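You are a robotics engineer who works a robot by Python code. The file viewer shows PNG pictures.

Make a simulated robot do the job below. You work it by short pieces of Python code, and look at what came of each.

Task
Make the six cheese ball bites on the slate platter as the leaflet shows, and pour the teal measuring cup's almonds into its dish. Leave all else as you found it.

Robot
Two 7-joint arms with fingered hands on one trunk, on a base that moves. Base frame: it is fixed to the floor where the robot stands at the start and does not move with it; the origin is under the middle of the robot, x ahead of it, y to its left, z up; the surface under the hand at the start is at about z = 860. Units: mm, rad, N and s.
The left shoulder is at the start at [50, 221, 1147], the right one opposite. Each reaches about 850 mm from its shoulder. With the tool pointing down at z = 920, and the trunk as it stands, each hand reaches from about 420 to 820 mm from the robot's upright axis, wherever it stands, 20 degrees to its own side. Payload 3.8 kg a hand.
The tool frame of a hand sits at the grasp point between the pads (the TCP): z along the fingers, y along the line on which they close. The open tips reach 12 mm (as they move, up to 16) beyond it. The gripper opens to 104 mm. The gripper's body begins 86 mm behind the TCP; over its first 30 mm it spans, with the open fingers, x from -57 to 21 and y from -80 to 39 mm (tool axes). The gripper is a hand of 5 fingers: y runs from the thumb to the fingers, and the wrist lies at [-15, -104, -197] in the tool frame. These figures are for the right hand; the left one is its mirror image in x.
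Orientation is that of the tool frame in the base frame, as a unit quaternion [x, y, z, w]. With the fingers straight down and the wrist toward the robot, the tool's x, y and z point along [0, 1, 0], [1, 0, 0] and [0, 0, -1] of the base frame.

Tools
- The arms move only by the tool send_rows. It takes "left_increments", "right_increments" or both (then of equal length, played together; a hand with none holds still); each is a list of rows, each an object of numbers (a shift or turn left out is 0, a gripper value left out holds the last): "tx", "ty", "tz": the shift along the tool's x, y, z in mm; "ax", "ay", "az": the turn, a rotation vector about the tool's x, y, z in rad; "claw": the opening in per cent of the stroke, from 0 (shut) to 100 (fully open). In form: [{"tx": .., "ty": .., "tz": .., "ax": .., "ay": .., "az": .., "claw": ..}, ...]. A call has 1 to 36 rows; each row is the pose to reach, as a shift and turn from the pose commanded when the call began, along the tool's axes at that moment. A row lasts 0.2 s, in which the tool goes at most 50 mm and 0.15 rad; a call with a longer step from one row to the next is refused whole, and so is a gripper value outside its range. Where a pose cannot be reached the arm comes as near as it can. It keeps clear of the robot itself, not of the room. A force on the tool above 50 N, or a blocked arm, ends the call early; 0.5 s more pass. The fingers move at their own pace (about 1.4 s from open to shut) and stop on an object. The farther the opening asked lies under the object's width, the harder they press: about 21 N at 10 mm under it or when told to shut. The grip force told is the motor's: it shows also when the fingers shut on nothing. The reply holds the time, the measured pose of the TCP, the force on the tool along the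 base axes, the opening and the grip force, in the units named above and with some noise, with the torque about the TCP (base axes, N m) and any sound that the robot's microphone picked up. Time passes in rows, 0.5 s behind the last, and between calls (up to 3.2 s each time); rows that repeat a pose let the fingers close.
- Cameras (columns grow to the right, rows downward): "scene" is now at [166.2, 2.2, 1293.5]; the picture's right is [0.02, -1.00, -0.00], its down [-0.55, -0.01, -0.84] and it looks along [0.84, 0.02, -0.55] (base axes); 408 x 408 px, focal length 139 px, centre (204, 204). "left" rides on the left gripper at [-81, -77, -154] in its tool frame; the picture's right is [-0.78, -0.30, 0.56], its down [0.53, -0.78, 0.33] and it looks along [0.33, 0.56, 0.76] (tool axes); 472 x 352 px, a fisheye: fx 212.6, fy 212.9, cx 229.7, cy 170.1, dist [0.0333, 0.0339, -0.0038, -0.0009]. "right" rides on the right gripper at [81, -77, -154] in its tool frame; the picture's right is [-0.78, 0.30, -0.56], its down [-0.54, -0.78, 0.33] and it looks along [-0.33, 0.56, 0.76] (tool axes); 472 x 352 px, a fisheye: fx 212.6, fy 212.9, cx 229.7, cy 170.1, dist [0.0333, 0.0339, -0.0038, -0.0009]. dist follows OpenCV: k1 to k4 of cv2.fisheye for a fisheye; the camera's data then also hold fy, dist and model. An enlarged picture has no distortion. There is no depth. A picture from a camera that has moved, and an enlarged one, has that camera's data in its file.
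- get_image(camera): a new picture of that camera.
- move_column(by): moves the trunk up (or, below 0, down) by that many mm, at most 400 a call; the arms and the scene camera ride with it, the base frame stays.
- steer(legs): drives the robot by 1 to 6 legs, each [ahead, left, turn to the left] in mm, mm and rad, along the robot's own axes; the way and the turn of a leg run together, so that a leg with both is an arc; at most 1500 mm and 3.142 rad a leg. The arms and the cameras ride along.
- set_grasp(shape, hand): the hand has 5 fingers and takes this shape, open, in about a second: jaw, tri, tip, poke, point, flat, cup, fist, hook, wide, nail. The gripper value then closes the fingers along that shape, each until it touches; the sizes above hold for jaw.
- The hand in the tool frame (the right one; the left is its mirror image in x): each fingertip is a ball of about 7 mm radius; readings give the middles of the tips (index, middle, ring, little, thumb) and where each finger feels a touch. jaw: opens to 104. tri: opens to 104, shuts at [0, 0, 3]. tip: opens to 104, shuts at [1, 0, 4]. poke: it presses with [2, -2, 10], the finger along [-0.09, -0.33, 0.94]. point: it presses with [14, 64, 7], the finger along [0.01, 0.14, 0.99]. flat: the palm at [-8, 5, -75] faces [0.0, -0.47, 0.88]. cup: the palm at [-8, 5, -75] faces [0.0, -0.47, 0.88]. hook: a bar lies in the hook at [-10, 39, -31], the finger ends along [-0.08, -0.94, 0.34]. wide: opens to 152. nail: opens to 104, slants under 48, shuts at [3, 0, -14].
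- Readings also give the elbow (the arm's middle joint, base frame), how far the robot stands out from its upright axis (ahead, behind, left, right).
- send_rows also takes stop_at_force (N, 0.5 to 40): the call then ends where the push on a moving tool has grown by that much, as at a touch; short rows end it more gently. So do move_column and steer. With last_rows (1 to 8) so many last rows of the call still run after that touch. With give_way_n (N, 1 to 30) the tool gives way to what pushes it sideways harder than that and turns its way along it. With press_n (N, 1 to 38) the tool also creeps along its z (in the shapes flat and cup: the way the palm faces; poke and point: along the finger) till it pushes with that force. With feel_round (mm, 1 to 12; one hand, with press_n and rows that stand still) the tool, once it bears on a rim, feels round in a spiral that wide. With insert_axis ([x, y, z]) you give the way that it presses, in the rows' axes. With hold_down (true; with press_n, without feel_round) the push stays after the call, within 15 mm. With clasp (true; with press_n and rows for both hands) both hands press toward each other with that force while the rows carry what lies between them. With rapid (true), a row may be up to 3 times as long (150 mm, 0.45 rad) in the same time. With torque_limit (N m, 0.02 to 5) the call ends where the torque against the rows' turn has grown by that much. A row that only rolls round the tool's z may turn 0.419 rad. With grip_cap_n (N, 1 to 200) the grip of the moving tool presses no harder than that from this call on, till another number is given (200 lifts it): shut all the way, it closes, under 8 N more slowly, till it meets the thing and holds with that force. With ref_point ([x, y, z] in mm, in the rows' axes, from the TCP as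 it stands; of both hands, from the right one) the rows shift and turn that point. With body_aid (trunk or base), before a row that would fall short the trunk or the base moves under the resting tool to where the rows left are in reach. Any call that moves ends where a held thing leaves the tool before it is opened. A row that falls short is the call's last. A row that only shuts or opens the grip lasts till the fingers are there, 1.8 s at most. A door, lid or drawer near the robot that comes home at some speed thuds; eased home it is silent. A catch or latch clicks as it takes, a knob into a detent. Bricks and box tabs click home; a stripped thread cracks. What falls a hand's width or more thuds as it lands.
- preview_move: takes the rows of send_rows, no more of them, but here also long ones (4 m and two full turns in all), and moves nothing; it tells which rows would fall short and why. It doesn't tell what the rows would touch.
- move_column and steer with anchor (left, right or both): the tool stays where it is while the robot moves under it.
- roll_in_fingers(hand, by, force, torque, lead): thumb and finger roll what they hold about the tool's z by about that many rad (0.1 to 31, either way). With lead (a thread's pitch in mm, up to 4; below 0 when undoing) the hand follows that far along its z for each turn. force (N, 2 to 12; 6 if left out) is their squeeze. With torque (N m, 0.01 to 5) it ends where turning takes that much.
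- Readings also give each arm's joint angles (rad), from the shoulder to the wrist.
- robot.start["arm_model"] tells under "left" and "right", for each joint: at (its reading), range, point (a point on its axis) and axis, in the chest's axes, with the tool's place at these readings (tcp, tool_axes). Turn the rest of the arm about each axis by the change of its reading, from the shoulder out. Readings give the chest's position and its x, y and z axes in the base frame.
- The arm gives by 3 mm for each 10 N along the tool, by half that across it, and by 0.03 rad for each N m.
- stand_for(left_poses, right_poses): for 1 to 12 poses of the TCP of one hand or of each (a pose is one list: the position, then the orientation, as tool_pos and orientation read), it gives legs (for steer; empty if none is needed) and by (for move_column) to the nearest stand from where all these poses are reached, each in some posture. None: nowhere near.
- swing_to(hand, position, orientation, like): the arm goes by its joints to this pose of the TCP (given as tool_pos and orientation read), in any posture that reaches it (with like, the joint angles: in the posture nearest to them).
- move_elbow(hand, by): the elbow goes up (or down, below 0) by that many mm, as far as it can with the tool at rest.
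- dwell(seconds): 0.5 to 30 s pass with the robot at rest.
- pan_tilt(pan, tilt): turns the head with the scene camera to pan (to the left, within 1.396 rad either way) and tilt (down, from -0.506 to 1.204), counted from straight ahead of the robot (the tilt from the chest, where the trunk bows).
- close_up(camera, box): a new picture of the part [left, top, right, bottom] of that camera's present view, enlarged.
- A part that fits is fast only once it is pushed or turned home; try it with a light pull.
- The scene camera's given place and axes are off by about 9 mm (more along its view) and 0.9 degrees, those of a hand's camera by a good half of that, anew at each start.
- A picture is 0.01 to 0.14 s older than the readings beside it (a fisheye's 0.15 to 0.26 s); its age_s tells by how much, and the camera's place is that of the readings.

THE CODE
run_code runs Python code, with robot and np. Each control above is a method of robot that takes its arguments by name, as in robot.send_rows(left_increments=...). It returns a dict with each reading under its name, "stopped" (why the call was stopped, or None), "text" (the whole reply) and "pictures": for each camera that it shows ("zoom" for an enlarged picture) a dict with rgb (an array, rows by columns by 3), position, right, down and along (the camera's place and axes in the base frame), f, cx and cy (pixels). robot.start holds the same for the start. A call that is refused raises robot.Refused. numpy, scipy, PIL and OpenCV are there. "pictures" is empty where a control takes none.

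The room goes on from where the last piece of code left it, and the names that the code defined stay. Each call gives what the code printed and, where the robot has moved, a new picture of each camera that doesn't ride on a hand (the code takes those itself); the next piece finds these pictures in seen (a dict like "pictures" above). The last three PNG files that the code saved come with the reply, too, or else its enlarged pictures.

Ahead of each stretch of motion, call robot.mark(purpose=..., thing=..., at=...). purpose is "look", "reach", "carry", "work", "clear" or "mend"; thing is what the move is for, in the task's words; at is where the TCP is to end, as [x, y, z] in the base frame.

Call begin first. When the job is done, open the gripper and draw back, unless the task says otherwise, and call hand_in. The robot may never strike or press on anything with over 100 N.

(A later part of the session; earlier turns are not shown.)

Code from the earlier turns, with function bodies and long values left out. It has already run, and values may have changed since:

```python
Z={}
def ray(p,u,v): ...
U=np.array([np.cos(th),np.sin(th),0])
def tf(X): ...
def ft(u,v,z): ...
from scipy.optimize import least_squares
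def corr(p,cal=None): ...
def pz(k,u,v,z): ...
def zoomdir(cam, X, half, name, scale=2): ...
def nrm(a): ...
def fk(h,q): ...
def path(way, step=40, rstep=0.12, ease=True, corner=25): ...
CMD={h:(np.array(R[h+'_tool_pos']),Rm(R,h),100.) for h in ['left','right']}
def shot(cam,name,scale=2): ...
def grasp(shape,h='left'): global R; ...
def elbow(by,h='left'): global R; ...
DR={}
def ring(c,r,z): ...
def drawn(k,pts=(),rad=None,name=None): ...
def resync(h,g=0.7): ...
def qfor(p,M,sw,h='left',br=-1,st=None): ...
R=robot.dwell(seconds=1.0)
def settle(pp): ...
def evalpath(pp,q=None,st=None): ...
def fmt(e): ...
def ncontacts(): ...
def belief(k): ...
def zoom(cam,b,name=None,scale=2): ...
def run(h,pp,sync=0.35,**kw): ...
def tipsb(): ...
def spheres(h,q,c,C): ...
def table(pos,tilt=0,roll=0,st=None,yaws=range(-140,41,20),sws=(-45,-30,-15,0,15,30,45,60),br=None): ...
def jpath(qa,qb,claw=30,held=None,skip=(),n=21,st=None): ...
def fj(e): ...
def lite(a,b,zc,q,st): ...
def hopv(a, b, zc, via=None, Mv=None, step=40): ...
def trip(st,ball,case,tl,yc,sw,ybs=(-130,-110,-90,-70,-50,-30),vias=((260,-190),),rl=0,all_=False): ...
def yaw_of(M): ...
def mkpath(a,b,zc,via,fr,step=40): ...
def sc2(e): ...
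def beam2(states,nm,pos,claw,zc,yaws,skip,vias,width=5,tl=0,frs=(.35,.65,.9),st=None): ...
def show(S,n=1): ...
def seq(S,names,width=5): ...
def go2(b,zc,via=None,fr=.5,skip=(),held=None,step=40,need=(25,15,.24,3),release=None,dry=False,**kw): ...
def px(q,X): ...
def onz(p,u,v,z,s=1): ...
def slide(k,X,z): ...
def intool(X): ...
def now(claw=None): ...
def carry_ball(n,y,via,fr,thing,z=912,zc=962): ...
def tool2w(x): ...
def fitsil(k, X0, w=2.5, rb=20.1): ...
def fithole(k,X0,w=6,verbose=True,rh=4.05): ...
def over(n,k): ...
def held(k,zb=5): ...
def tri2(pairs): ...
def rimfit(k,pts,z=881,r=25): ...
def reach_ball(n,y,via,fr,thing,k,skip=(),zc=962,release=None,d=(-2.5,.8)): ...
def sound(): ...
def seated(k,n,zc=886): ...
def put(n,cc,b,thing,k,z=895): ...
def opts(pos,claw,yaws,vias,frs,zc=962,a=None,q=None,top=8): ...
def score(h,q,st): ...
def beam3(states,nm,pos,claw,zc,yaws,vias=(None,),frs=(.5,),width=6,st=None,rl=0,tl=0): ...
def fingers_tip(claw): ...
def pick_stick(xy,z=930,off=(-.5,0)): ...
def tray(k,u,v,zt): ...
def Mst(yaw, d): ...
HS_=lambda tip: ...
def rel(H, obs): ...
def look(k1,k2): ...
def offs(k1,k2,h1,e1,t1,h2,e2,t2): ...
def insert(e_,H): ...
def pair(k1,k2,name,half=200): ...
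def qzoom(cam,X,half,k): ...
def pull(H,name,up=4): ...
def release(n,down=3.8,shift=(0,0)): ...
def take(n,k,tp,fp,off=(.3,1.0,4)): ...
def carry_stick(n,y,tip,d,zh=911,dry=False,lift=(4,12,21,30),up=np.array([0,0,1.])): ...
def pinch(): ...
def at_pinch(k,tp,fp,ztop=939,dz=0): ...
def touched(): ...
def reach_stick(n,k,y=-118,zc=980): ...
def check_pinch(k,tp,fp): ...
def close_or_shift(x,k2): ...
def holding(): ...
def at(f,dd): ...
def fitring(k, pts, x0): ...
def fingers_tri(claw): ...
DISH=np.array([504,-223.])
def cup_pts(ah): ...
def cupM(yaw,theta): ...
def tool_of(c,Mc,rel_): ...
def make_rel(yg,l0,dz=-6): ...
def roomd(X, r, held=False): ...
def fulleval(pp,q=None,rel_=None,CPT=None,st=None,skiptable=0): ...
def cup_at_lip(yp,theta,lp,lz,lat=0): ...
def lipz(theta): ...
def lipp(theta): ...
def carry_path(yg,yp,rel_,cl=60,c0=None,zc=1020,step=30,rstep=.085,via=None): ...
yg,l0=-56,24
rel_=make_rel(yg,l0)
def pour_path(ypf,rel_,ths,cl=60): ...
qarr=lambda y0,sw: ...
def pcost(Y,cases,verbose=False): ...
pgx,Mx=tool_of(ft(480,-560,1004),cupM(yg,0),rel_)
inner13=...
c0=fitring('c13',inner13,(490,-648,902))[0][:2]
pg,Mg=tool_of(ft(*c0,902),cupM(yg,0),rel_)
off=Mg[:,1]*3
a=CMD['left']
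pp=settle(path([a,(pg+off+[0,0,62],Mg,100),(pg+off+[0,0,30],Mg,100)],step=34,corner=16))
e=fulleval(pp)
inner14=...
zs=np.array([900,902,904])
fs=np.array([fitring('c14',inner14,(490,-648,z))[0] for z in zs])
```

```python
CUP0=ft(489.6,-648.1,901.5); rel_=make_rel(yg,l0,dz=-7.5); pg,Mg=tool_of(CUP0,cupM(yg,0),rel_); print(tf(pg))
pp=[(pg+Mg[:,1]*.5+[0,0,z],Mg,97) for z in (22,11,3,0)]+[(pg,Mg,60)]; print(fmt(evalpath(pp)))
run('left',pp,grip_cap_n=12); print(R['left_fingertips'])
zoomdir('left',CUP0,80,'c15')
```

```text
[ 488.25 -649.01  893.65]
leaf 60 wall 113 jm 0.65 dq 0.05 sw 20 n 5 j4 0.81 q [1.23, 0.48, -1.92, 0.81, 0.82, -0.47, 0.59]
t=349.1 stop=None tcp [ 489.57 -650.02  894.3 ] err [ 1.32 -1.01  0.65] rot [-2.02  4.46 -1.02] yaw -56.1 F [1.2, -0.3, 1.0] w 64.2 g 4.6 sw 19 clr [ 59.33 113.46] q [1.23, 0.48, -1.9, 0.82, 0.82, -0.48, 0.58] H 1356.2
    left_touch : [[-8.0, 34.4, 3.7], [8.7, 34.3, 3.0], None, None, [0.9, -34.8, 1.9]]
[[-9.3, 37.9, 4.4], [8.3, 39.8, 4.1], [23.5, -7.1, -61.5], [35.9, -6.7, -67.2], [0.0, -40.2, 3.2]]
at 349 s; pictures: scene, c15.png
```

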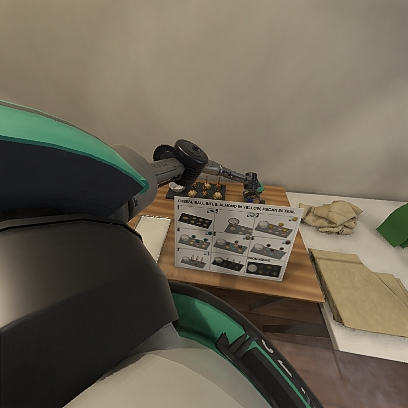

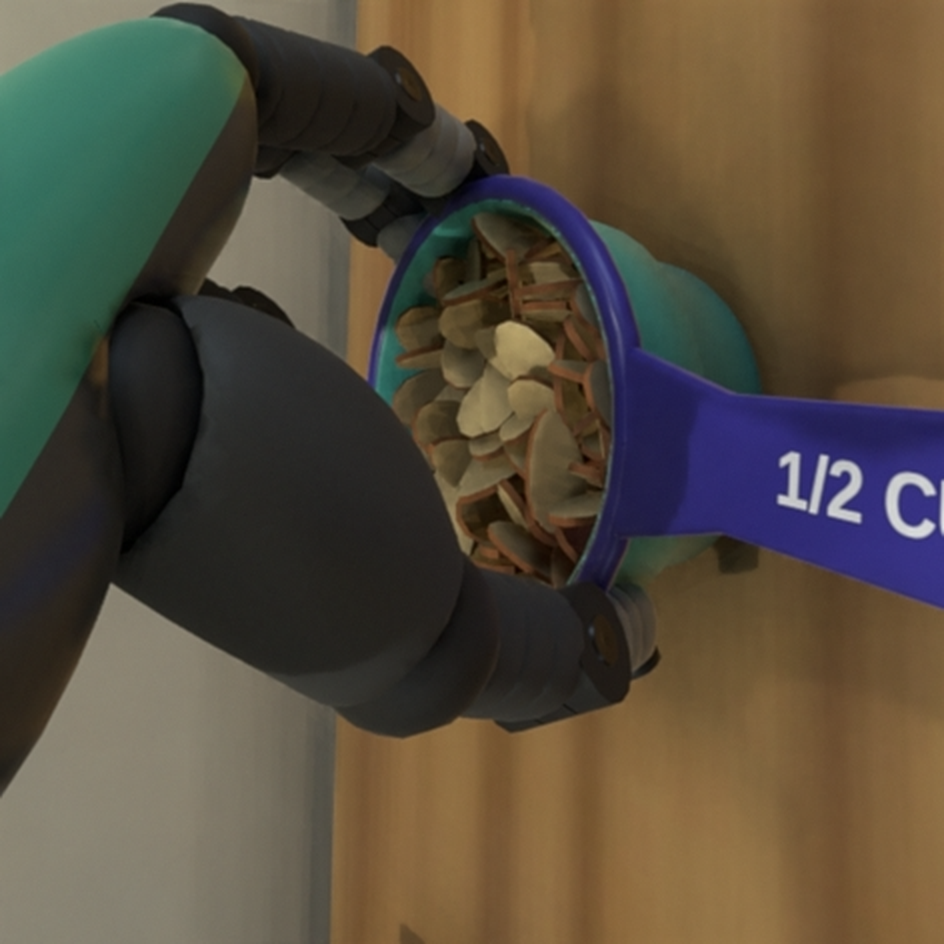

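```python
p0,M,_=CMD['left']; robot.mark(purpose='carry',thing='teal measuring cup',at=pour_path(lambda t:-15,rel_,[0])[0][0].tolist())
run('left',[(p0,M,48),(p0+[0,0,2],M,48),(p0+[0,0,7],M,48),(p0+[0,0,13],M,48),(p0+[0,0,15],M,48),(p0+[0,0,15],M,48),(p0+[0,0,15],M,48)],sync=0,grip_cap_n=12); print(R['left_fingertips'],R.get('left_mean force'),R['left_torque'])
zoomdir('left',CUP0+[0,0,15],80,'c16'); zoomdir('scene',CUP0+[0,0,5],14,'c17')
```

```text
t=350.6 stop=None tcp [ 488.76 -649.07  908.9 ] err [0.05 0.3  0.02] rot [-3.16  4.72  2.9 ] yaw -55.8 F [0.6, -0.5, -1.5] w 62.8 g 11.9 sw 20 clr [ 71.69 112.65] q [1.27, 0.51, -1.94, 0.88, 0.83, -0.5, 0.6] H 1356.5
    left_touch : [[-7.2, 34.0, 3.4], [7.7, 34.7, 3.8], None, None, [0.8, -34.3, 1.7]]
[[-9.3, 37.9, 4.4], [8.6, 38.9, 4.3], [25.3, -5.3, -65.3], [36.4, -5.9, -70.8], [-0.3, -38.9, 4.0]] [0.26, -0.31, -0.84] [0.03, 0.02, 0.02]
at 351 s; pictures: scene, c16.png, c17.png
```

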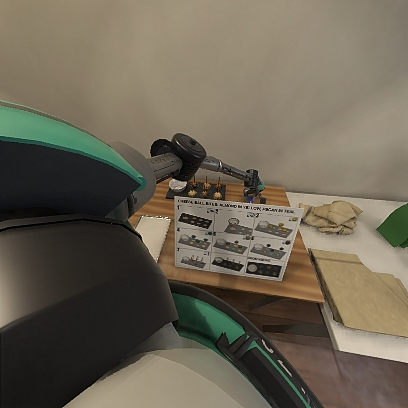

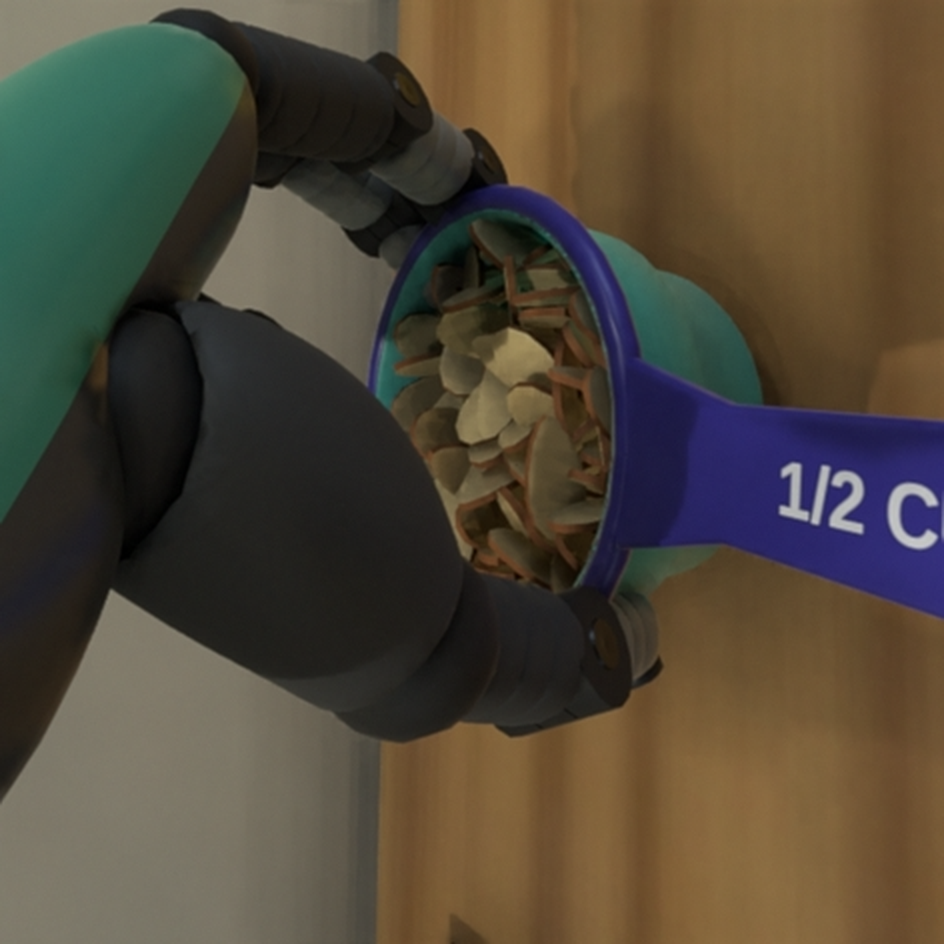

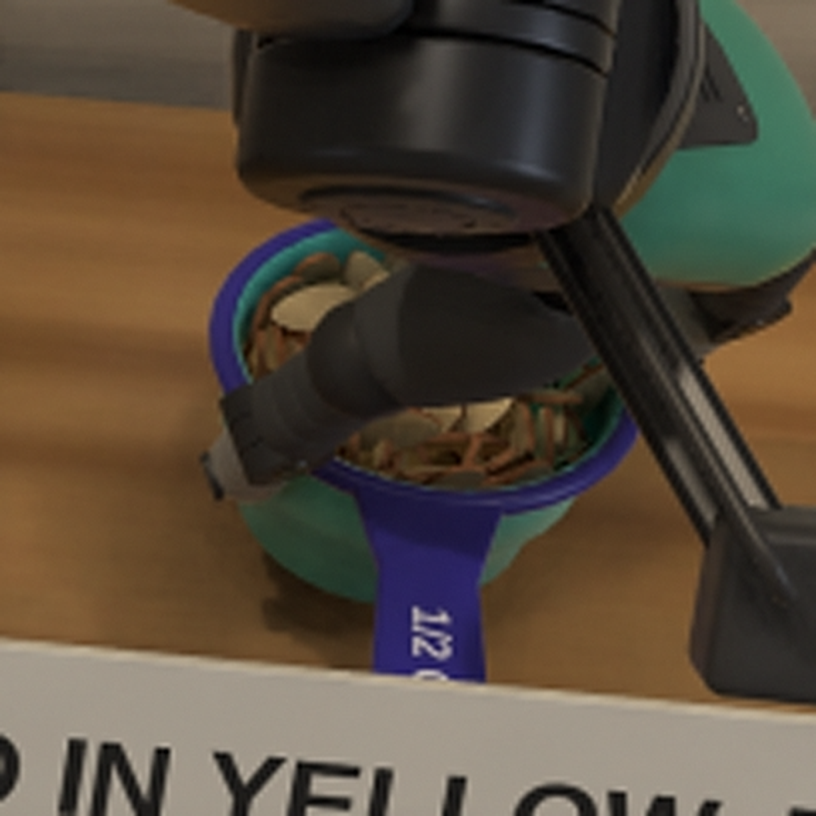

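```python
def cup_now(): p,M,_=CMD['left']; Mc=M@rel_[1].T; return p-Mc@rel_[0],Mc
def cupring(r,z): c,Mc=cup_now(); return [c+Mc@np.array([r*np.cos(a),r*np.sin(a),z]) for a in np.linspace(0,2*np.pi,60)]
def fitcup(k,pts,hpts=()):
    c,Mc=cup_now()
    def f(x):
        n=nrm(Mc@np.array([x[3],x[4],1])); cc=c+Mc@x[:3]; out=[]
        for u,v in pts: o,d_=ray(corr(Z[k]),u/2,v/2); X=o+d_*((cc-o)@n)/(d_@n); out.append(np.linalg.norm(X-cc)-36.5)
        return np.r_[out,x[:3]*.15,x[3:]*3]
    s=least_squares(f,np.zeros(5)); print('cup shift (cup axes)',s.x[:3],'lean deg',np.degrees(s.x[3:]),'rms',s.fun[:len(pts)].std().round(2)); return s.x
fitcup('c16',[(495,209),(548,235),(590,305),(611,400),(609,480),(592,550),(572,585),(377,390),(388,325),(412,270),(450,226)])
DR['c16']=[cupring(36.5,0),cupring(28,-42)]; drawn('c16')
CPT=cup_pts(177-(yg+90))
def lipz(theta): return np.interp(theta,[0,15,30,45,60,75,90,115],[990,970,954,946,940,938,939,945])
Y0,Y1=-15,28; ypf=lambda t:Y0+(Y1-Y0)*t/115
cpath=settle(carry_path(yg,Y0,rel_,cl=48,c0=cup_now()[0],zc=1025,step=26,rstep=.07)); e1=fulleval(cpath,None,rel_,CPT,skiptable=3); print(fmt(e1),e1['m'])
pp=pour_path(ypf,rel_,np.arange(0,116,5),48); q=qfor(pp[0][0],pp[0][1],-24); print('elbow by',(fk('left',q)[2][3]-fk('left',e1['q'])[2][3])[2])
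e2=fulleval(pp,q,rel_,CPT); print(fmt(e2),e2['m'])
```

```text
cup shift (cup axes) [ 0.55 -2.61 -0.16] lean deg [-0.57 -0.02] rms 0.21
leaf 73 wall 104 jm 0.55 dq 0.10 sw 21 n 21 j4 0.94 q [1.47, 1.46, -2.01, 1.59, 0.62, -0.83, 0.98] {'h_dish': (48, 20), 'h_table': (49, 0), 'h_stick': (27, 19), 'h_ball': (65, 20), 'c_dish': (27, 20), 'c_stick': (21, 9), 'c_ball': (45, 20), 'c_leaf': (136, 0), 'c_table': (75, 20)}
elbow by -141.09154544110356
leaf 78 wall 93 jm 0.76 dq 0.07 sw -83 n 24 j4 0.89 q [0.1, 0.36, 1.04, 0.89, 1.94, -0.92, -0.4] {'h_dish': (4, 23), 'h_table': (28, 23), 'h_stick': (24, 2), 'h_ball': (54, 6), 'c_dish': (4, 10), 'c_table': (49, 6), 'c_stick': (17, 5), 'c_ball': (31, 9), 'c_leaf': (172, 0)}
at 351 s; pictures: c16.png
```

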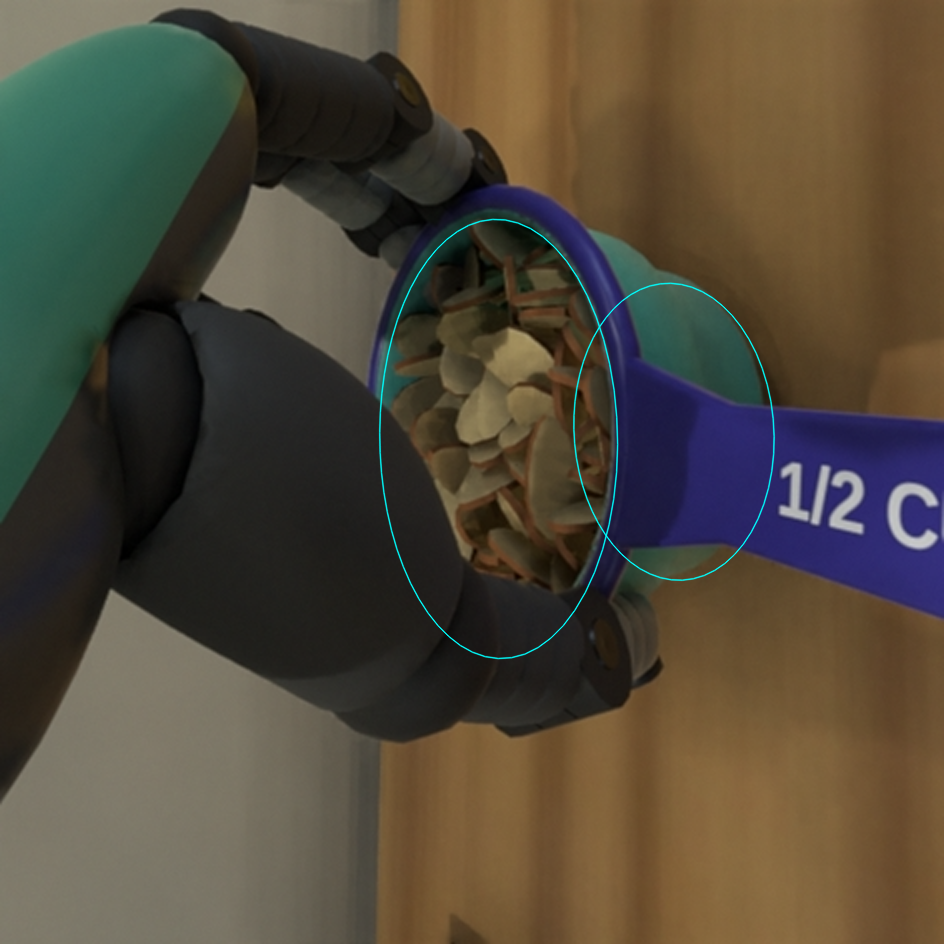

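```python
rel_=(rel_[0]-np.array([.4,-1.5,0]),rel_[1]); CUPH=cup_now()[0]-[0,0,15]
cpath=settle(carry_path(yg,Y0,rel_,cl=48,c0=cup_now()[0],zc=1025,step=26,rstep=.07))
run('left',cpath,sync=0)
if not R['stopped'] and ncontacts()>=2:
    elbow(-140); print(R['stopped'])
    shot('left','c18'); zoomdir('scene',ft(*DISH,945),20,'c19')
```

```text
t=355.0 stop=None tcp [ 488.11 -258.71  982.2 ] err [-4.34  1.6   0.05] rot [ 4.88 -1.64  6.22] yaw -14.6 F [0.0, 0.8, -1.0] w 61.6 g 12.2 sw 20 clr [108.27 109.89] q [1.4, 1.48, -1.93, 1.61, 0.6, -0.85, 0.99] H 1359.0
    left_touch : [[-6.7, 33.5, 2.8], [7.6, 34.4, 3.2], None, None, [1.1, -33.2, 1.8]]
t=358.0 stop=None tcp [ 488.37 -258.59  982.4 ] err [-4.08  1.72  0.25] rot [1.97 0.98 6.84] yaw -14.6 F [0.2, -0.6, -0.9] w 61.2 g 12.6 sw -21 clr [ 99.14 109.83] q [-0.14, 1.03, 0.06, 1.61, 0.38, -1.08, 0.46] H 1357.5
    left_touch : [[-8.1, 34.1, 4.3], [8.7, 34.8, 3.2], None, None, [1.3, -34.5, 2.8]]
elbow [  99.1  -115.48 1205.2 ]
None
at 358 s; pictures: scene, c18.png, c19.png
```

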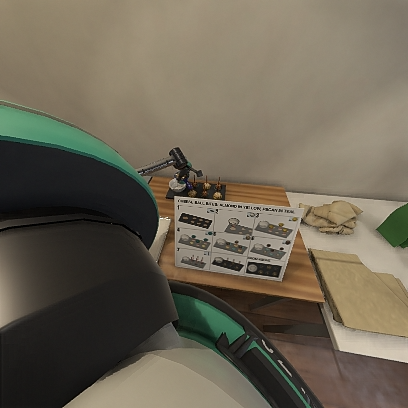

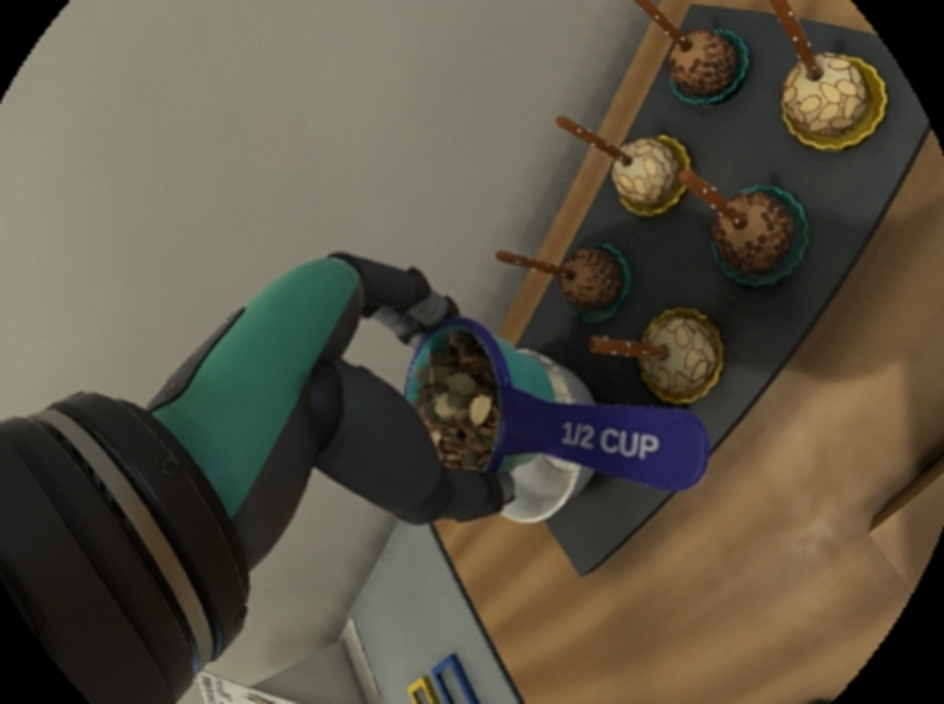

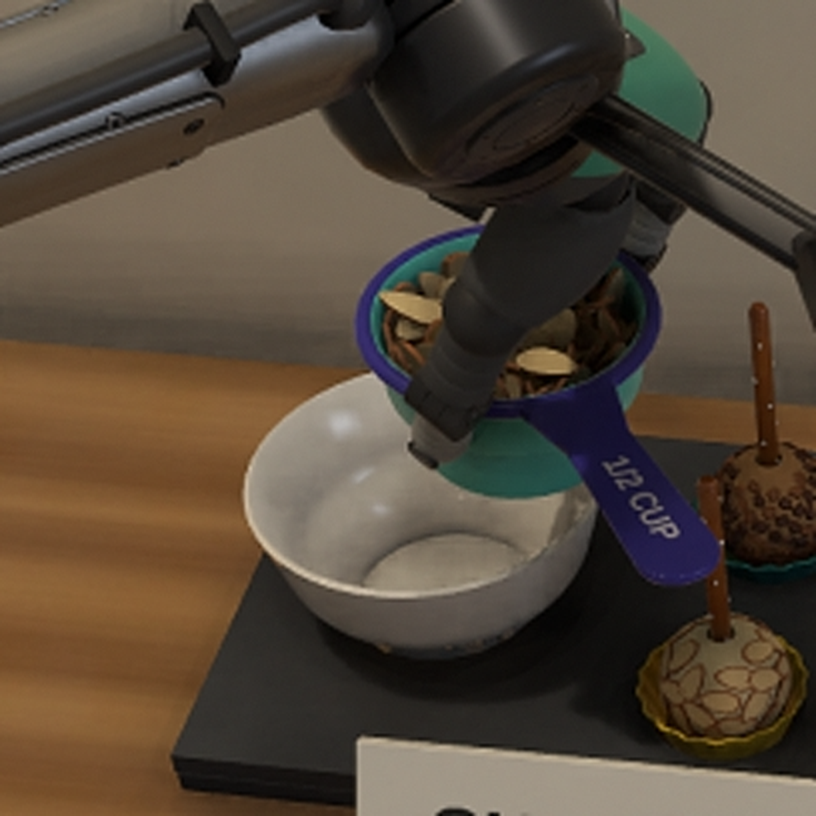

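```python
zoomdir('left',ft(*DISH,930)-U*10,70,'c20'); DR['c20']=[ring(DISH,52.4,920),cupring(36.5,0)]; drawn('c20')
```

```text
at 362 s; pictures: c20.png
```

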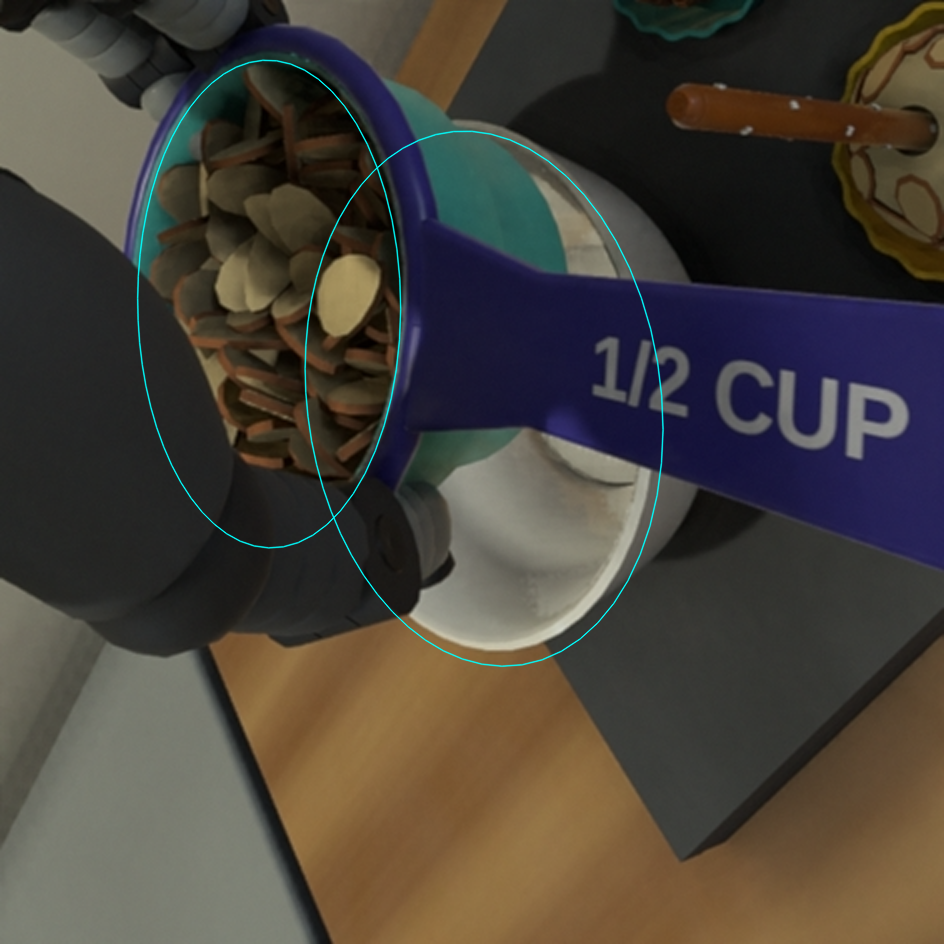

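```python
resync('left',.9); belief('c20')
pts=[(455,119),(500,130),(560,175),(600,230),(622,270),(650,480),(640,540),(605,605),(555,642),(500,650),(450,640),(415,618)]
for z in (919,920.5): print(z,fitring('c20',pts,(504,-223,z)))
print('f1 hole',pz('c20',912,130,904.2),'f1 stick top',pz('c20',680,105,959.5))
fitcup('c20',[(275,52),(335,78),(380,150),(400,240),(398,340),(385,420),(360,470),(138,250),(150,185),(178,120),(225,70)])
pp=pour_path(ypf,rel_,np.arange(5,116,5),48); e2=fulleval(pp,None,rel_,CPT); print(fmt(e2),e2['m'])
```

```text
919 (array([ 502.9, -220.8,   52.2]), np.float64(0.95))
920.5 (array([ 501.8, -222.1,   51.8]), np.float64(0.95))
f1 hole [ 465.67 -316.03  904.2 ] f1 stick top [ 466.25 -315.35  959.5 ]
cup shift (cup axes) [-1.09 -0.85  0.42] lean deg [-1.47 -0.87] rms 0.26
leaf 82 wall 95 jm 0.77 dq 0.07 sw -81 n 23 j4 0.89 q [0.09, 0.36, 1.01, 0.89, 1.97, -0.91, -0.41] {'h_dish': (5, 22), 'h_table': (29, 22), 'h_stick': (24, 1), 'h_ball': (54, 5), 'c_dish': (4, 9), 'c_table': (49, 5), 'c_stick': (17, 4), 'c_ball': (31, 8), 'c_leaf': (175, 0)}
at 362 s; pictures: none, as the robot has not moved
```

```python
DISH=np.array([503.,-222.])
def pour(ths,k1,k2,extra=None):
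    pp=pour_path(ypf,rel_,ths,48); e=fulleval(pp,None,rel_,CPT); print(fmt(e),{k:v for k,v in e['m'].items() if v[0]<20})
    if e['jm']<.3 or e['dq']>.25 or min(v[0] for v in e['m'].values())<2: print('NOT RUN'); return
    run('left',pp,sync=0.3); zoomdir('left',cup_now()[0],80,k1); zoomdir('scene',ft(*DISH,935),17,k2)
robot.mark(purpose='work',thing='almonds',at=pour_path(ypf,rel_,[105])[0][0].tolist())
pour([2,6,11,16,21,25,29,32,35,37.5,39.5,40],'c21','c22')
```

```text
leaf 102 wall 97 jm 0.92 dq 0.07 sw -33 n 12 j4 1.39 q [-0.17, 0.87, 0.37, 1.39, 0.93, -0.86, 0.36] {'c_dish': (6, 8), 'c_stick': (17, 5)}
t=364.4 stop=None tcp [ 503.6  -264.12  966.9 ] err [ 2.13 -1.18 -0.84] rot [3.19 2.18 3.14] yaw 0.1 F [0.5, 0.5, -1.7] w 61.2 g 12.4 sw -34 clr [145.89  96.38] q [-0.17, 0.87, 0.37, 1.38, 0.92, -0.87, 0.36] H 1357.5
    left_touch : [[-7.9, 34.3, 3.6], [8.2, 35.0, 3.3], None, None, [1.3, -34.2, 1.7]]
at 365 s; pictures: scene, c21.png, c22.png
```

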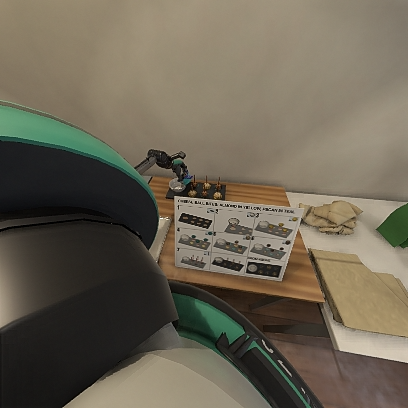

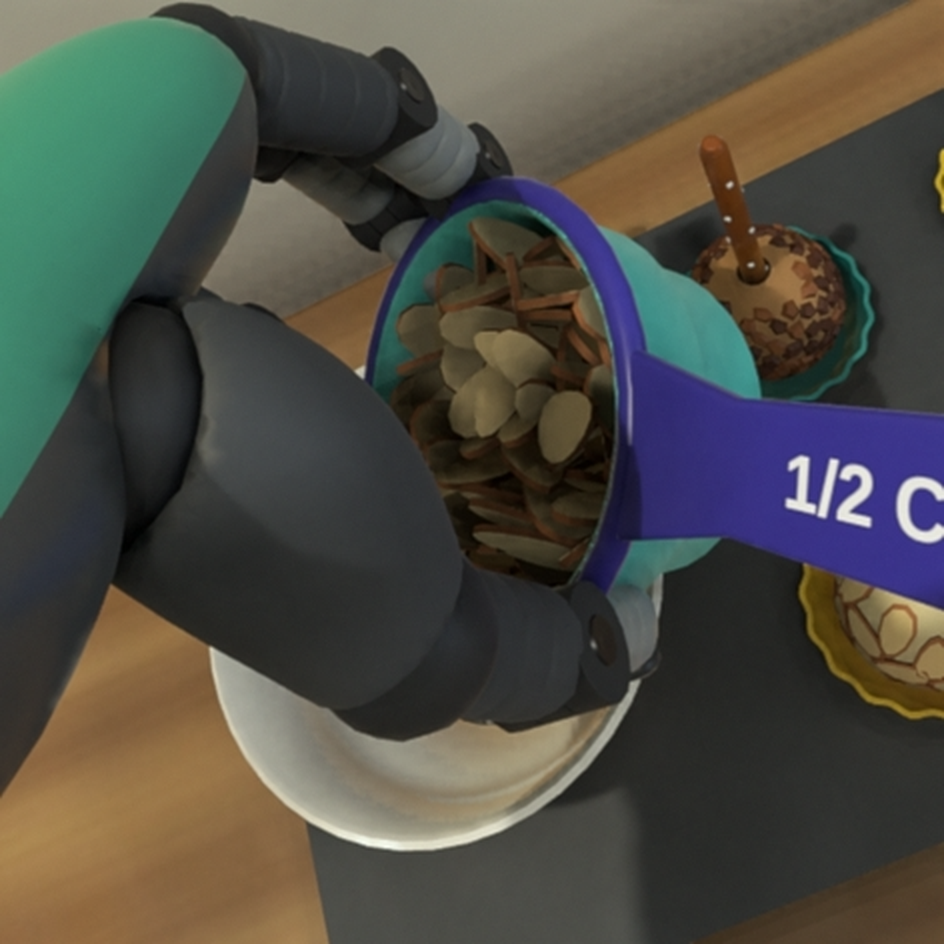

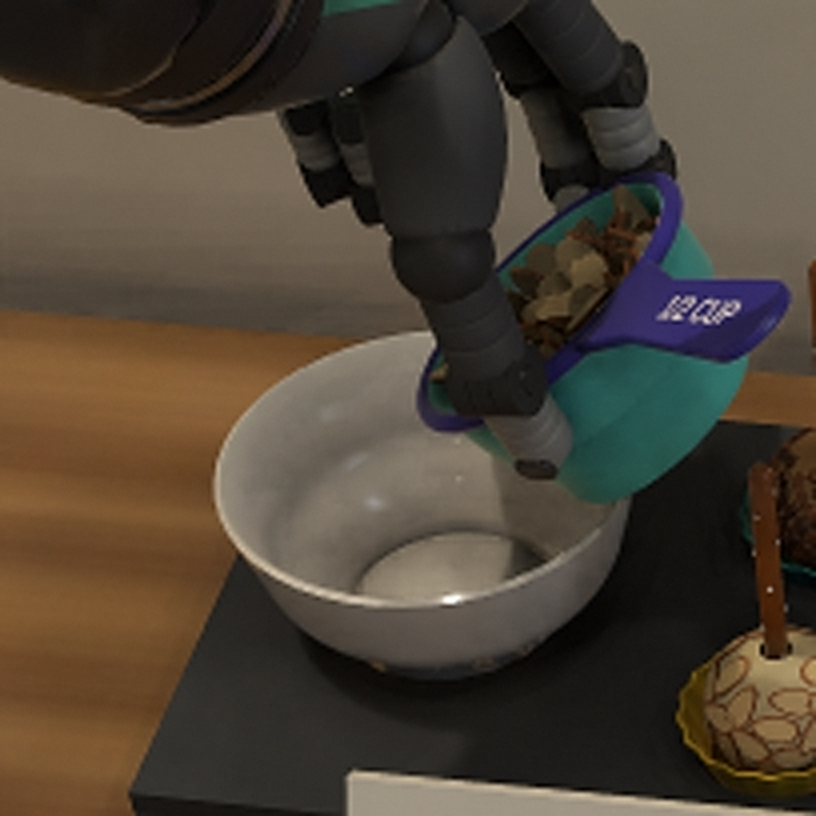

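```python
pts=[(210,655),(228,735),(280,803),(350,840),(420,850),(500,830),(570,780),(625,710),(660,620),(360,368)]
f_=fitring('c21',pts,(504,-223,920)); print(f_)
if np.linalg.norm(f_[0][:2]-DISH)<5:
    DISH=(DISH+f_[0][:2])/2
    pour(list(np.arange(42,71,2.))+[71.5,72],'c23','c24')
```

```text
(array([ 502. , -222.5,   52.3]), np.float64(0.33))
leaf 147 wall 96 jm 0.97 dq 0.03 sw -49 n 17 j4 1.23 q [-0.15, 0.65, 0.62, 1.23, 1.39, -0.76, 0.11] {'c_dish': (4, 4), 'c_stick': (17, 0)}
t=371.8 stop=None tcp [ 509.37 -253.26  971.6 ] err [ 1.91 -0.25 -1.49] rot [ 2.21  4.03 -3.46] yaw 11.7 F [-0.4, -0.2, -0.8] w 61.2 g 11.9 sw -49 clr [149.66  97.18] q [-0.14, 0.66, 0.63, 1.22, 1.38, -0.77, 0.11] H 1357.5
    left_touch : [[-7.9, 35.1, 3.7], [7.5, 34.8, 3.0], None, None, [1.4, -34.4, 1.7]]
at 372 s; pictures: scene, c23.png, c24.png
```

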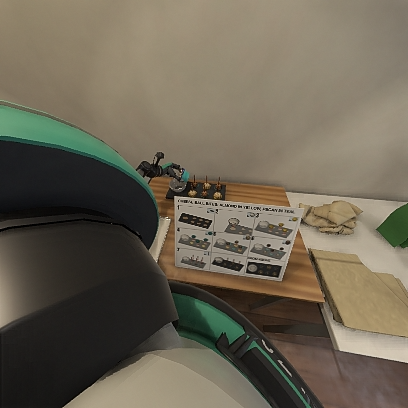

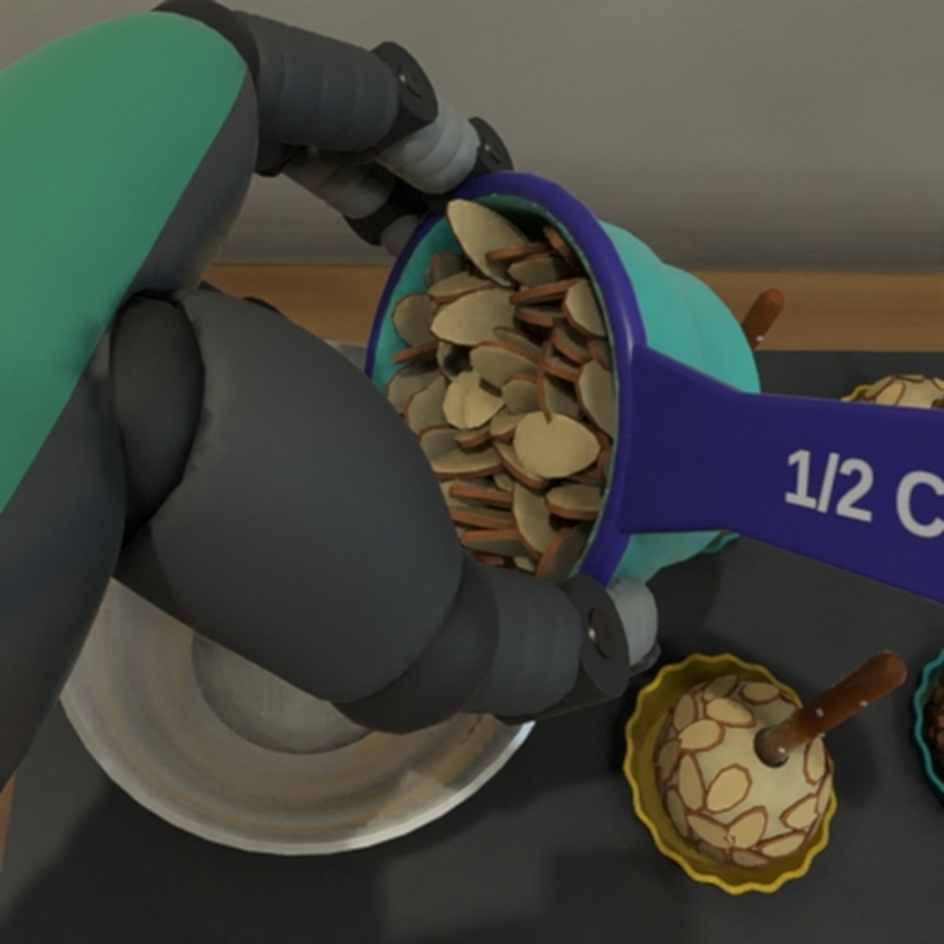

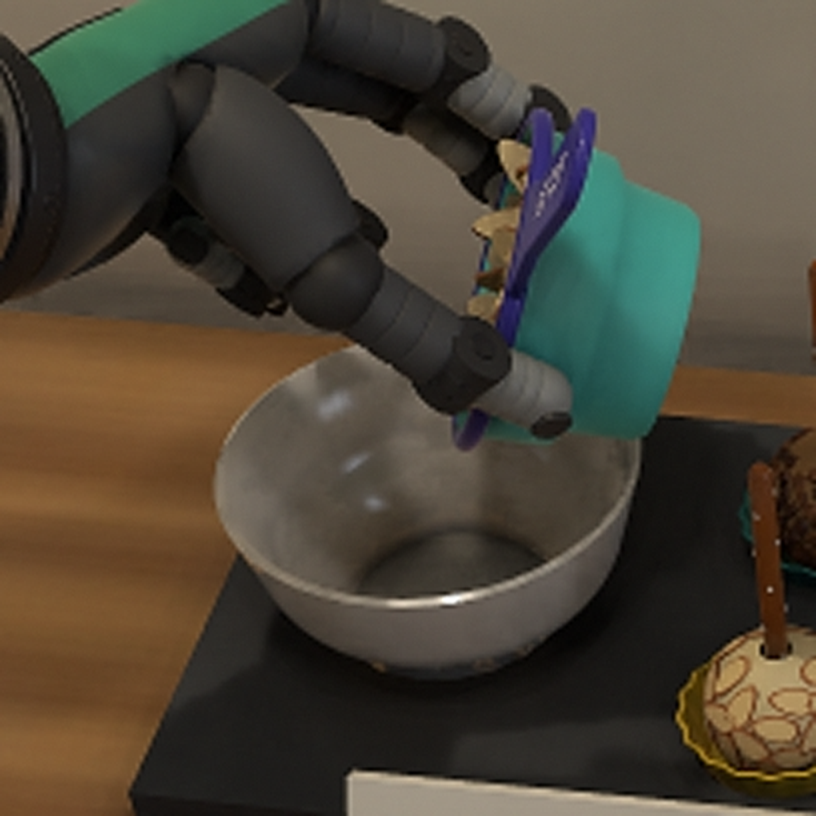

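```python
pts=[(62,697),(110,773),(180,825),(260,851),(330,854),(410,833),(480,790),(533,728),(345,342)]
f_=fitring('c23',pts,(504,-223,920)); print(f_, 'f1 stick top',pz('c23',890,667,959.5),'b1 top',pz('c23',770,302,959.5))
fitcup('c23',[(500,194),(552,220),(595,290),(616,380),(614,465),(597,535),(573,578),(373,380),(388,310),(413,255),(450,213)])
def lipz(theta): return np.interp(theta,[72,76,82,90,97,105,115,125,135],[938.4,933,930,930,934,940,949,959,970])
def lipp(theta): return np.interp(theta,[72,76,82,95,115,135],[-11.6,-19,-22,-22,-18,-14])
for ths in ([73,74.5,76,78,80,82,84,86,88,90],np.arange(92,106,2.),np.arange(107,126,3.),np.arange(128,136,3.)):
    pp=pour_path(ypf,rel_,np.r_[np.arange(73,ths[0],4.),ths],48); e=fulleval(pp,None,rel_,CPT); print(ths[-1],fmt(e),{k:v for k,v in e['m'].items() if v[0]<25})
```

```text
(array([ 503.5, -222.6,   52.5]), np.float64(0.1)) f1 stick top [ 466.52 -316.87  959.5 ] b1 top [ 543.22 -314.93  959.5 ]
cup shift (cup axes) [-1.27 -0.3   0.84] lean deg [-2.   -0.14] rms 0.2
90 leaf 118 wall 98 jm 0.90 dq 0.03 sw -63 n 10 j4 1.09 q [-0.05, 0.5, 0.77, 1.09, 1.64, -0.77, -0.13] {'h_dish': (13, 9), 'c_dish': (11, 2), 'c_stick': (24, 2)}
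104.0 leaf 98 wall 98 jm 0.81 dq 0.06 sw -73 n 12 j4 1.00 q [0.02, 0.41, 0.91, 1.0, 1.82, -0.83, -0.28] {'h_dish': (9, 10), 'c_dish': (12, 1), 'c_stick': (24, 1)}
125.0 leaf 67 wall 98 jm 0.72 dq 0.06 sw -90 n 16 j4 0.84 q [0.15, 0.31, 1.11, 0.84, 2.06, -0.98, -0.48] {'h_dish': (8, 12), 'h_table': (9, 15), 'c_dish': (12, 1), 'c_stick': (24, 1)}
134.0 leaf 55 wall 98 jm 0.70 dq 0.06 sw -97 n 17 j4 0.74 q [0.22, 0.3, 1.19, 0.74, 2.16, -1.06, -0.55] {'h_dish': (7, 16), 'h_table': (-9, 16), 'c_dish': (12, 1), 'c_stick': (24, 1)}
at 372 s; pictures: none, as the robot has not moved
```

```python
DISH=np.array([503.,-222.4])
def lipz(theta): return np.interp(theta,[72,76,82,90,97,105,115,125,135],[938.4,929.5,926.5,926.5,931,938,949,966,988])
pour([72.5,73.5,74.8,76,77.5,79,80.5,82,83.5,85,86.5,88,89.5,91,91.8,92],'c25','c26')
```

```text
leaf 113 wall 98 jm 0.89 dq 0.02 sw -64 n 16 j4 1.06 q [-0.03, 0.48, 0.79, 1.06, 1.67, -0.78, -0.17] {'h_dish': (9, 13), 'c_dish': (8, 3)}
t=376.0 stop=None tcp [ 510.64 -251.07  967.6 ] err [-0.4  -1.31  0.54] rot [-4.42 -0.59 -3.8 ] yaw 19.2 F [0.6, -0.2, -0.3] w 61.1 g 12.2 sw -65 clr [112.98 104.09] q [-0.03, 0.48, 0.8, 1.06, 1.67, -0.79, -0.17] H 1357.5
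    left_touch : [[-7.9, 34.5, 4.2], [8.2, 35.0, 3.2], None, None, [1.0, -34.8, 2.6]]
at 377 s; pictures: scene, c25.png, c26.png
```

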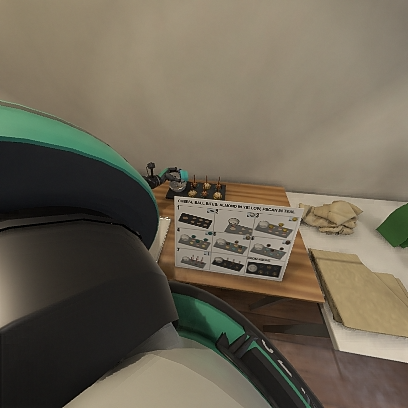

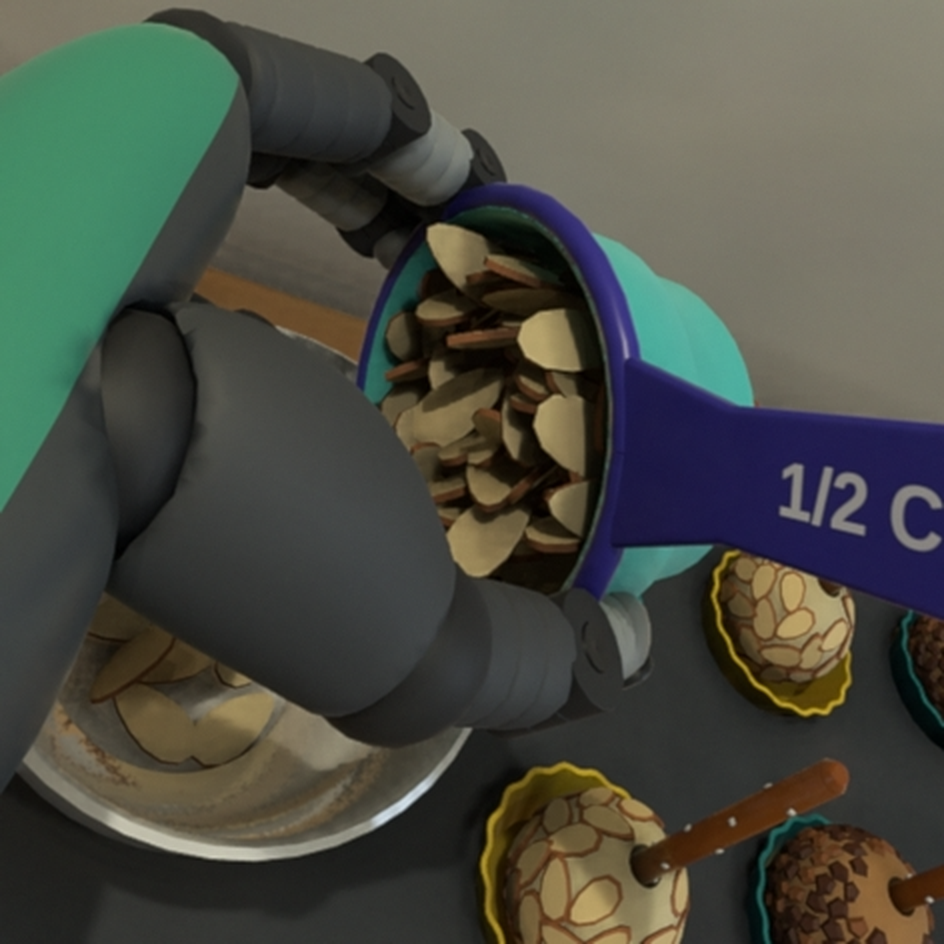

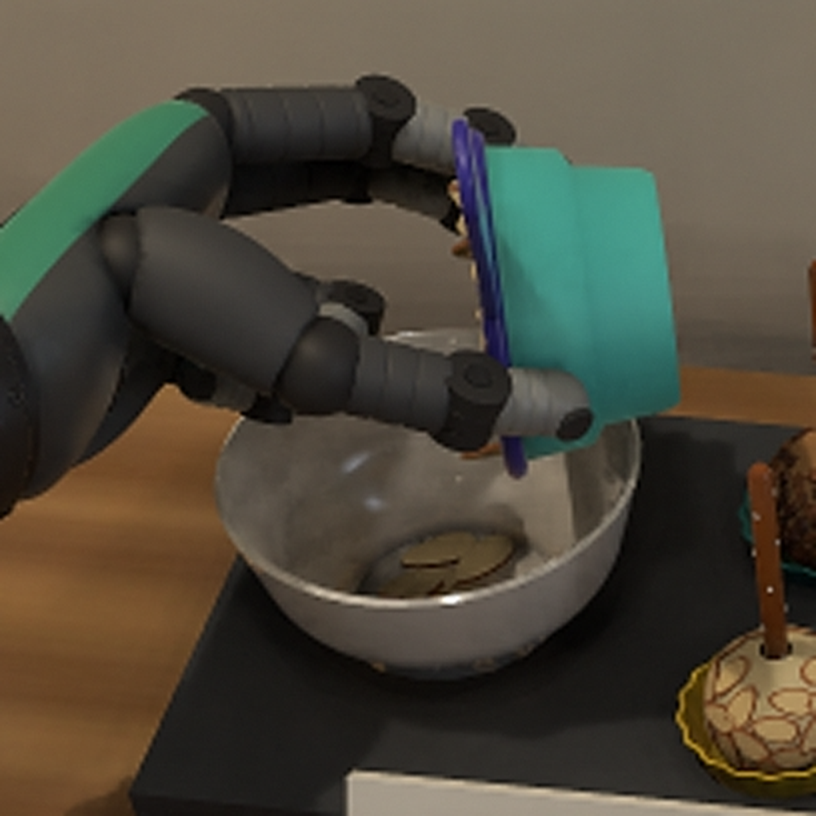

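```python
import inspect
zoomdir('left',cup_now()[0],80,'p0Hand'); zoomdir('scene',ft(*DISH,935),17,'p0Scene'); shot('left','p0Full')
print(R['left_wrist_force'],R['left_width'],R['left_grip_force'],R['left_touch'])
for ths in ([94,96,98,100,102,104,105],[107,109,111,113,115],[117,119,121,123,125],[127,129,131,133,135]):
    pass
ths=list(np.arange(94,136,2.))
pp=pour_path(ypf,rel_,ths,48); e=fulleval(pp,None,rel_,CPT); print(fmt(e),e['m'])
```

```text
[0.6, -0.2, -0.3] 61.1 12.2 [[-7.9, 34.5, 4.2], [8.2, 35.0, 3.2], None, None, [1.0, -34.8, 2.6]]
leaf 57 wall 104 jm 0.66 dq 0.03 sw -97 n 21 j4 0.87 q [0.19, 0.26, 1.18, 0.87, 2.14, -1.01, -0.48] {'h_dish': (7, 2), 'h_table': (6, 20), 'h_stick': (35, 0), 'h_ball': (59, 0), 'c_dish': (14, 0), 'c_table': (52, 0), 'c_stick': (32, 0), 'c_ball': (39, 0), 'c_leaf': (219, 20)}
at 381 s; pictures: p0Hand.png, p0Scene.png, p0Full.png
```

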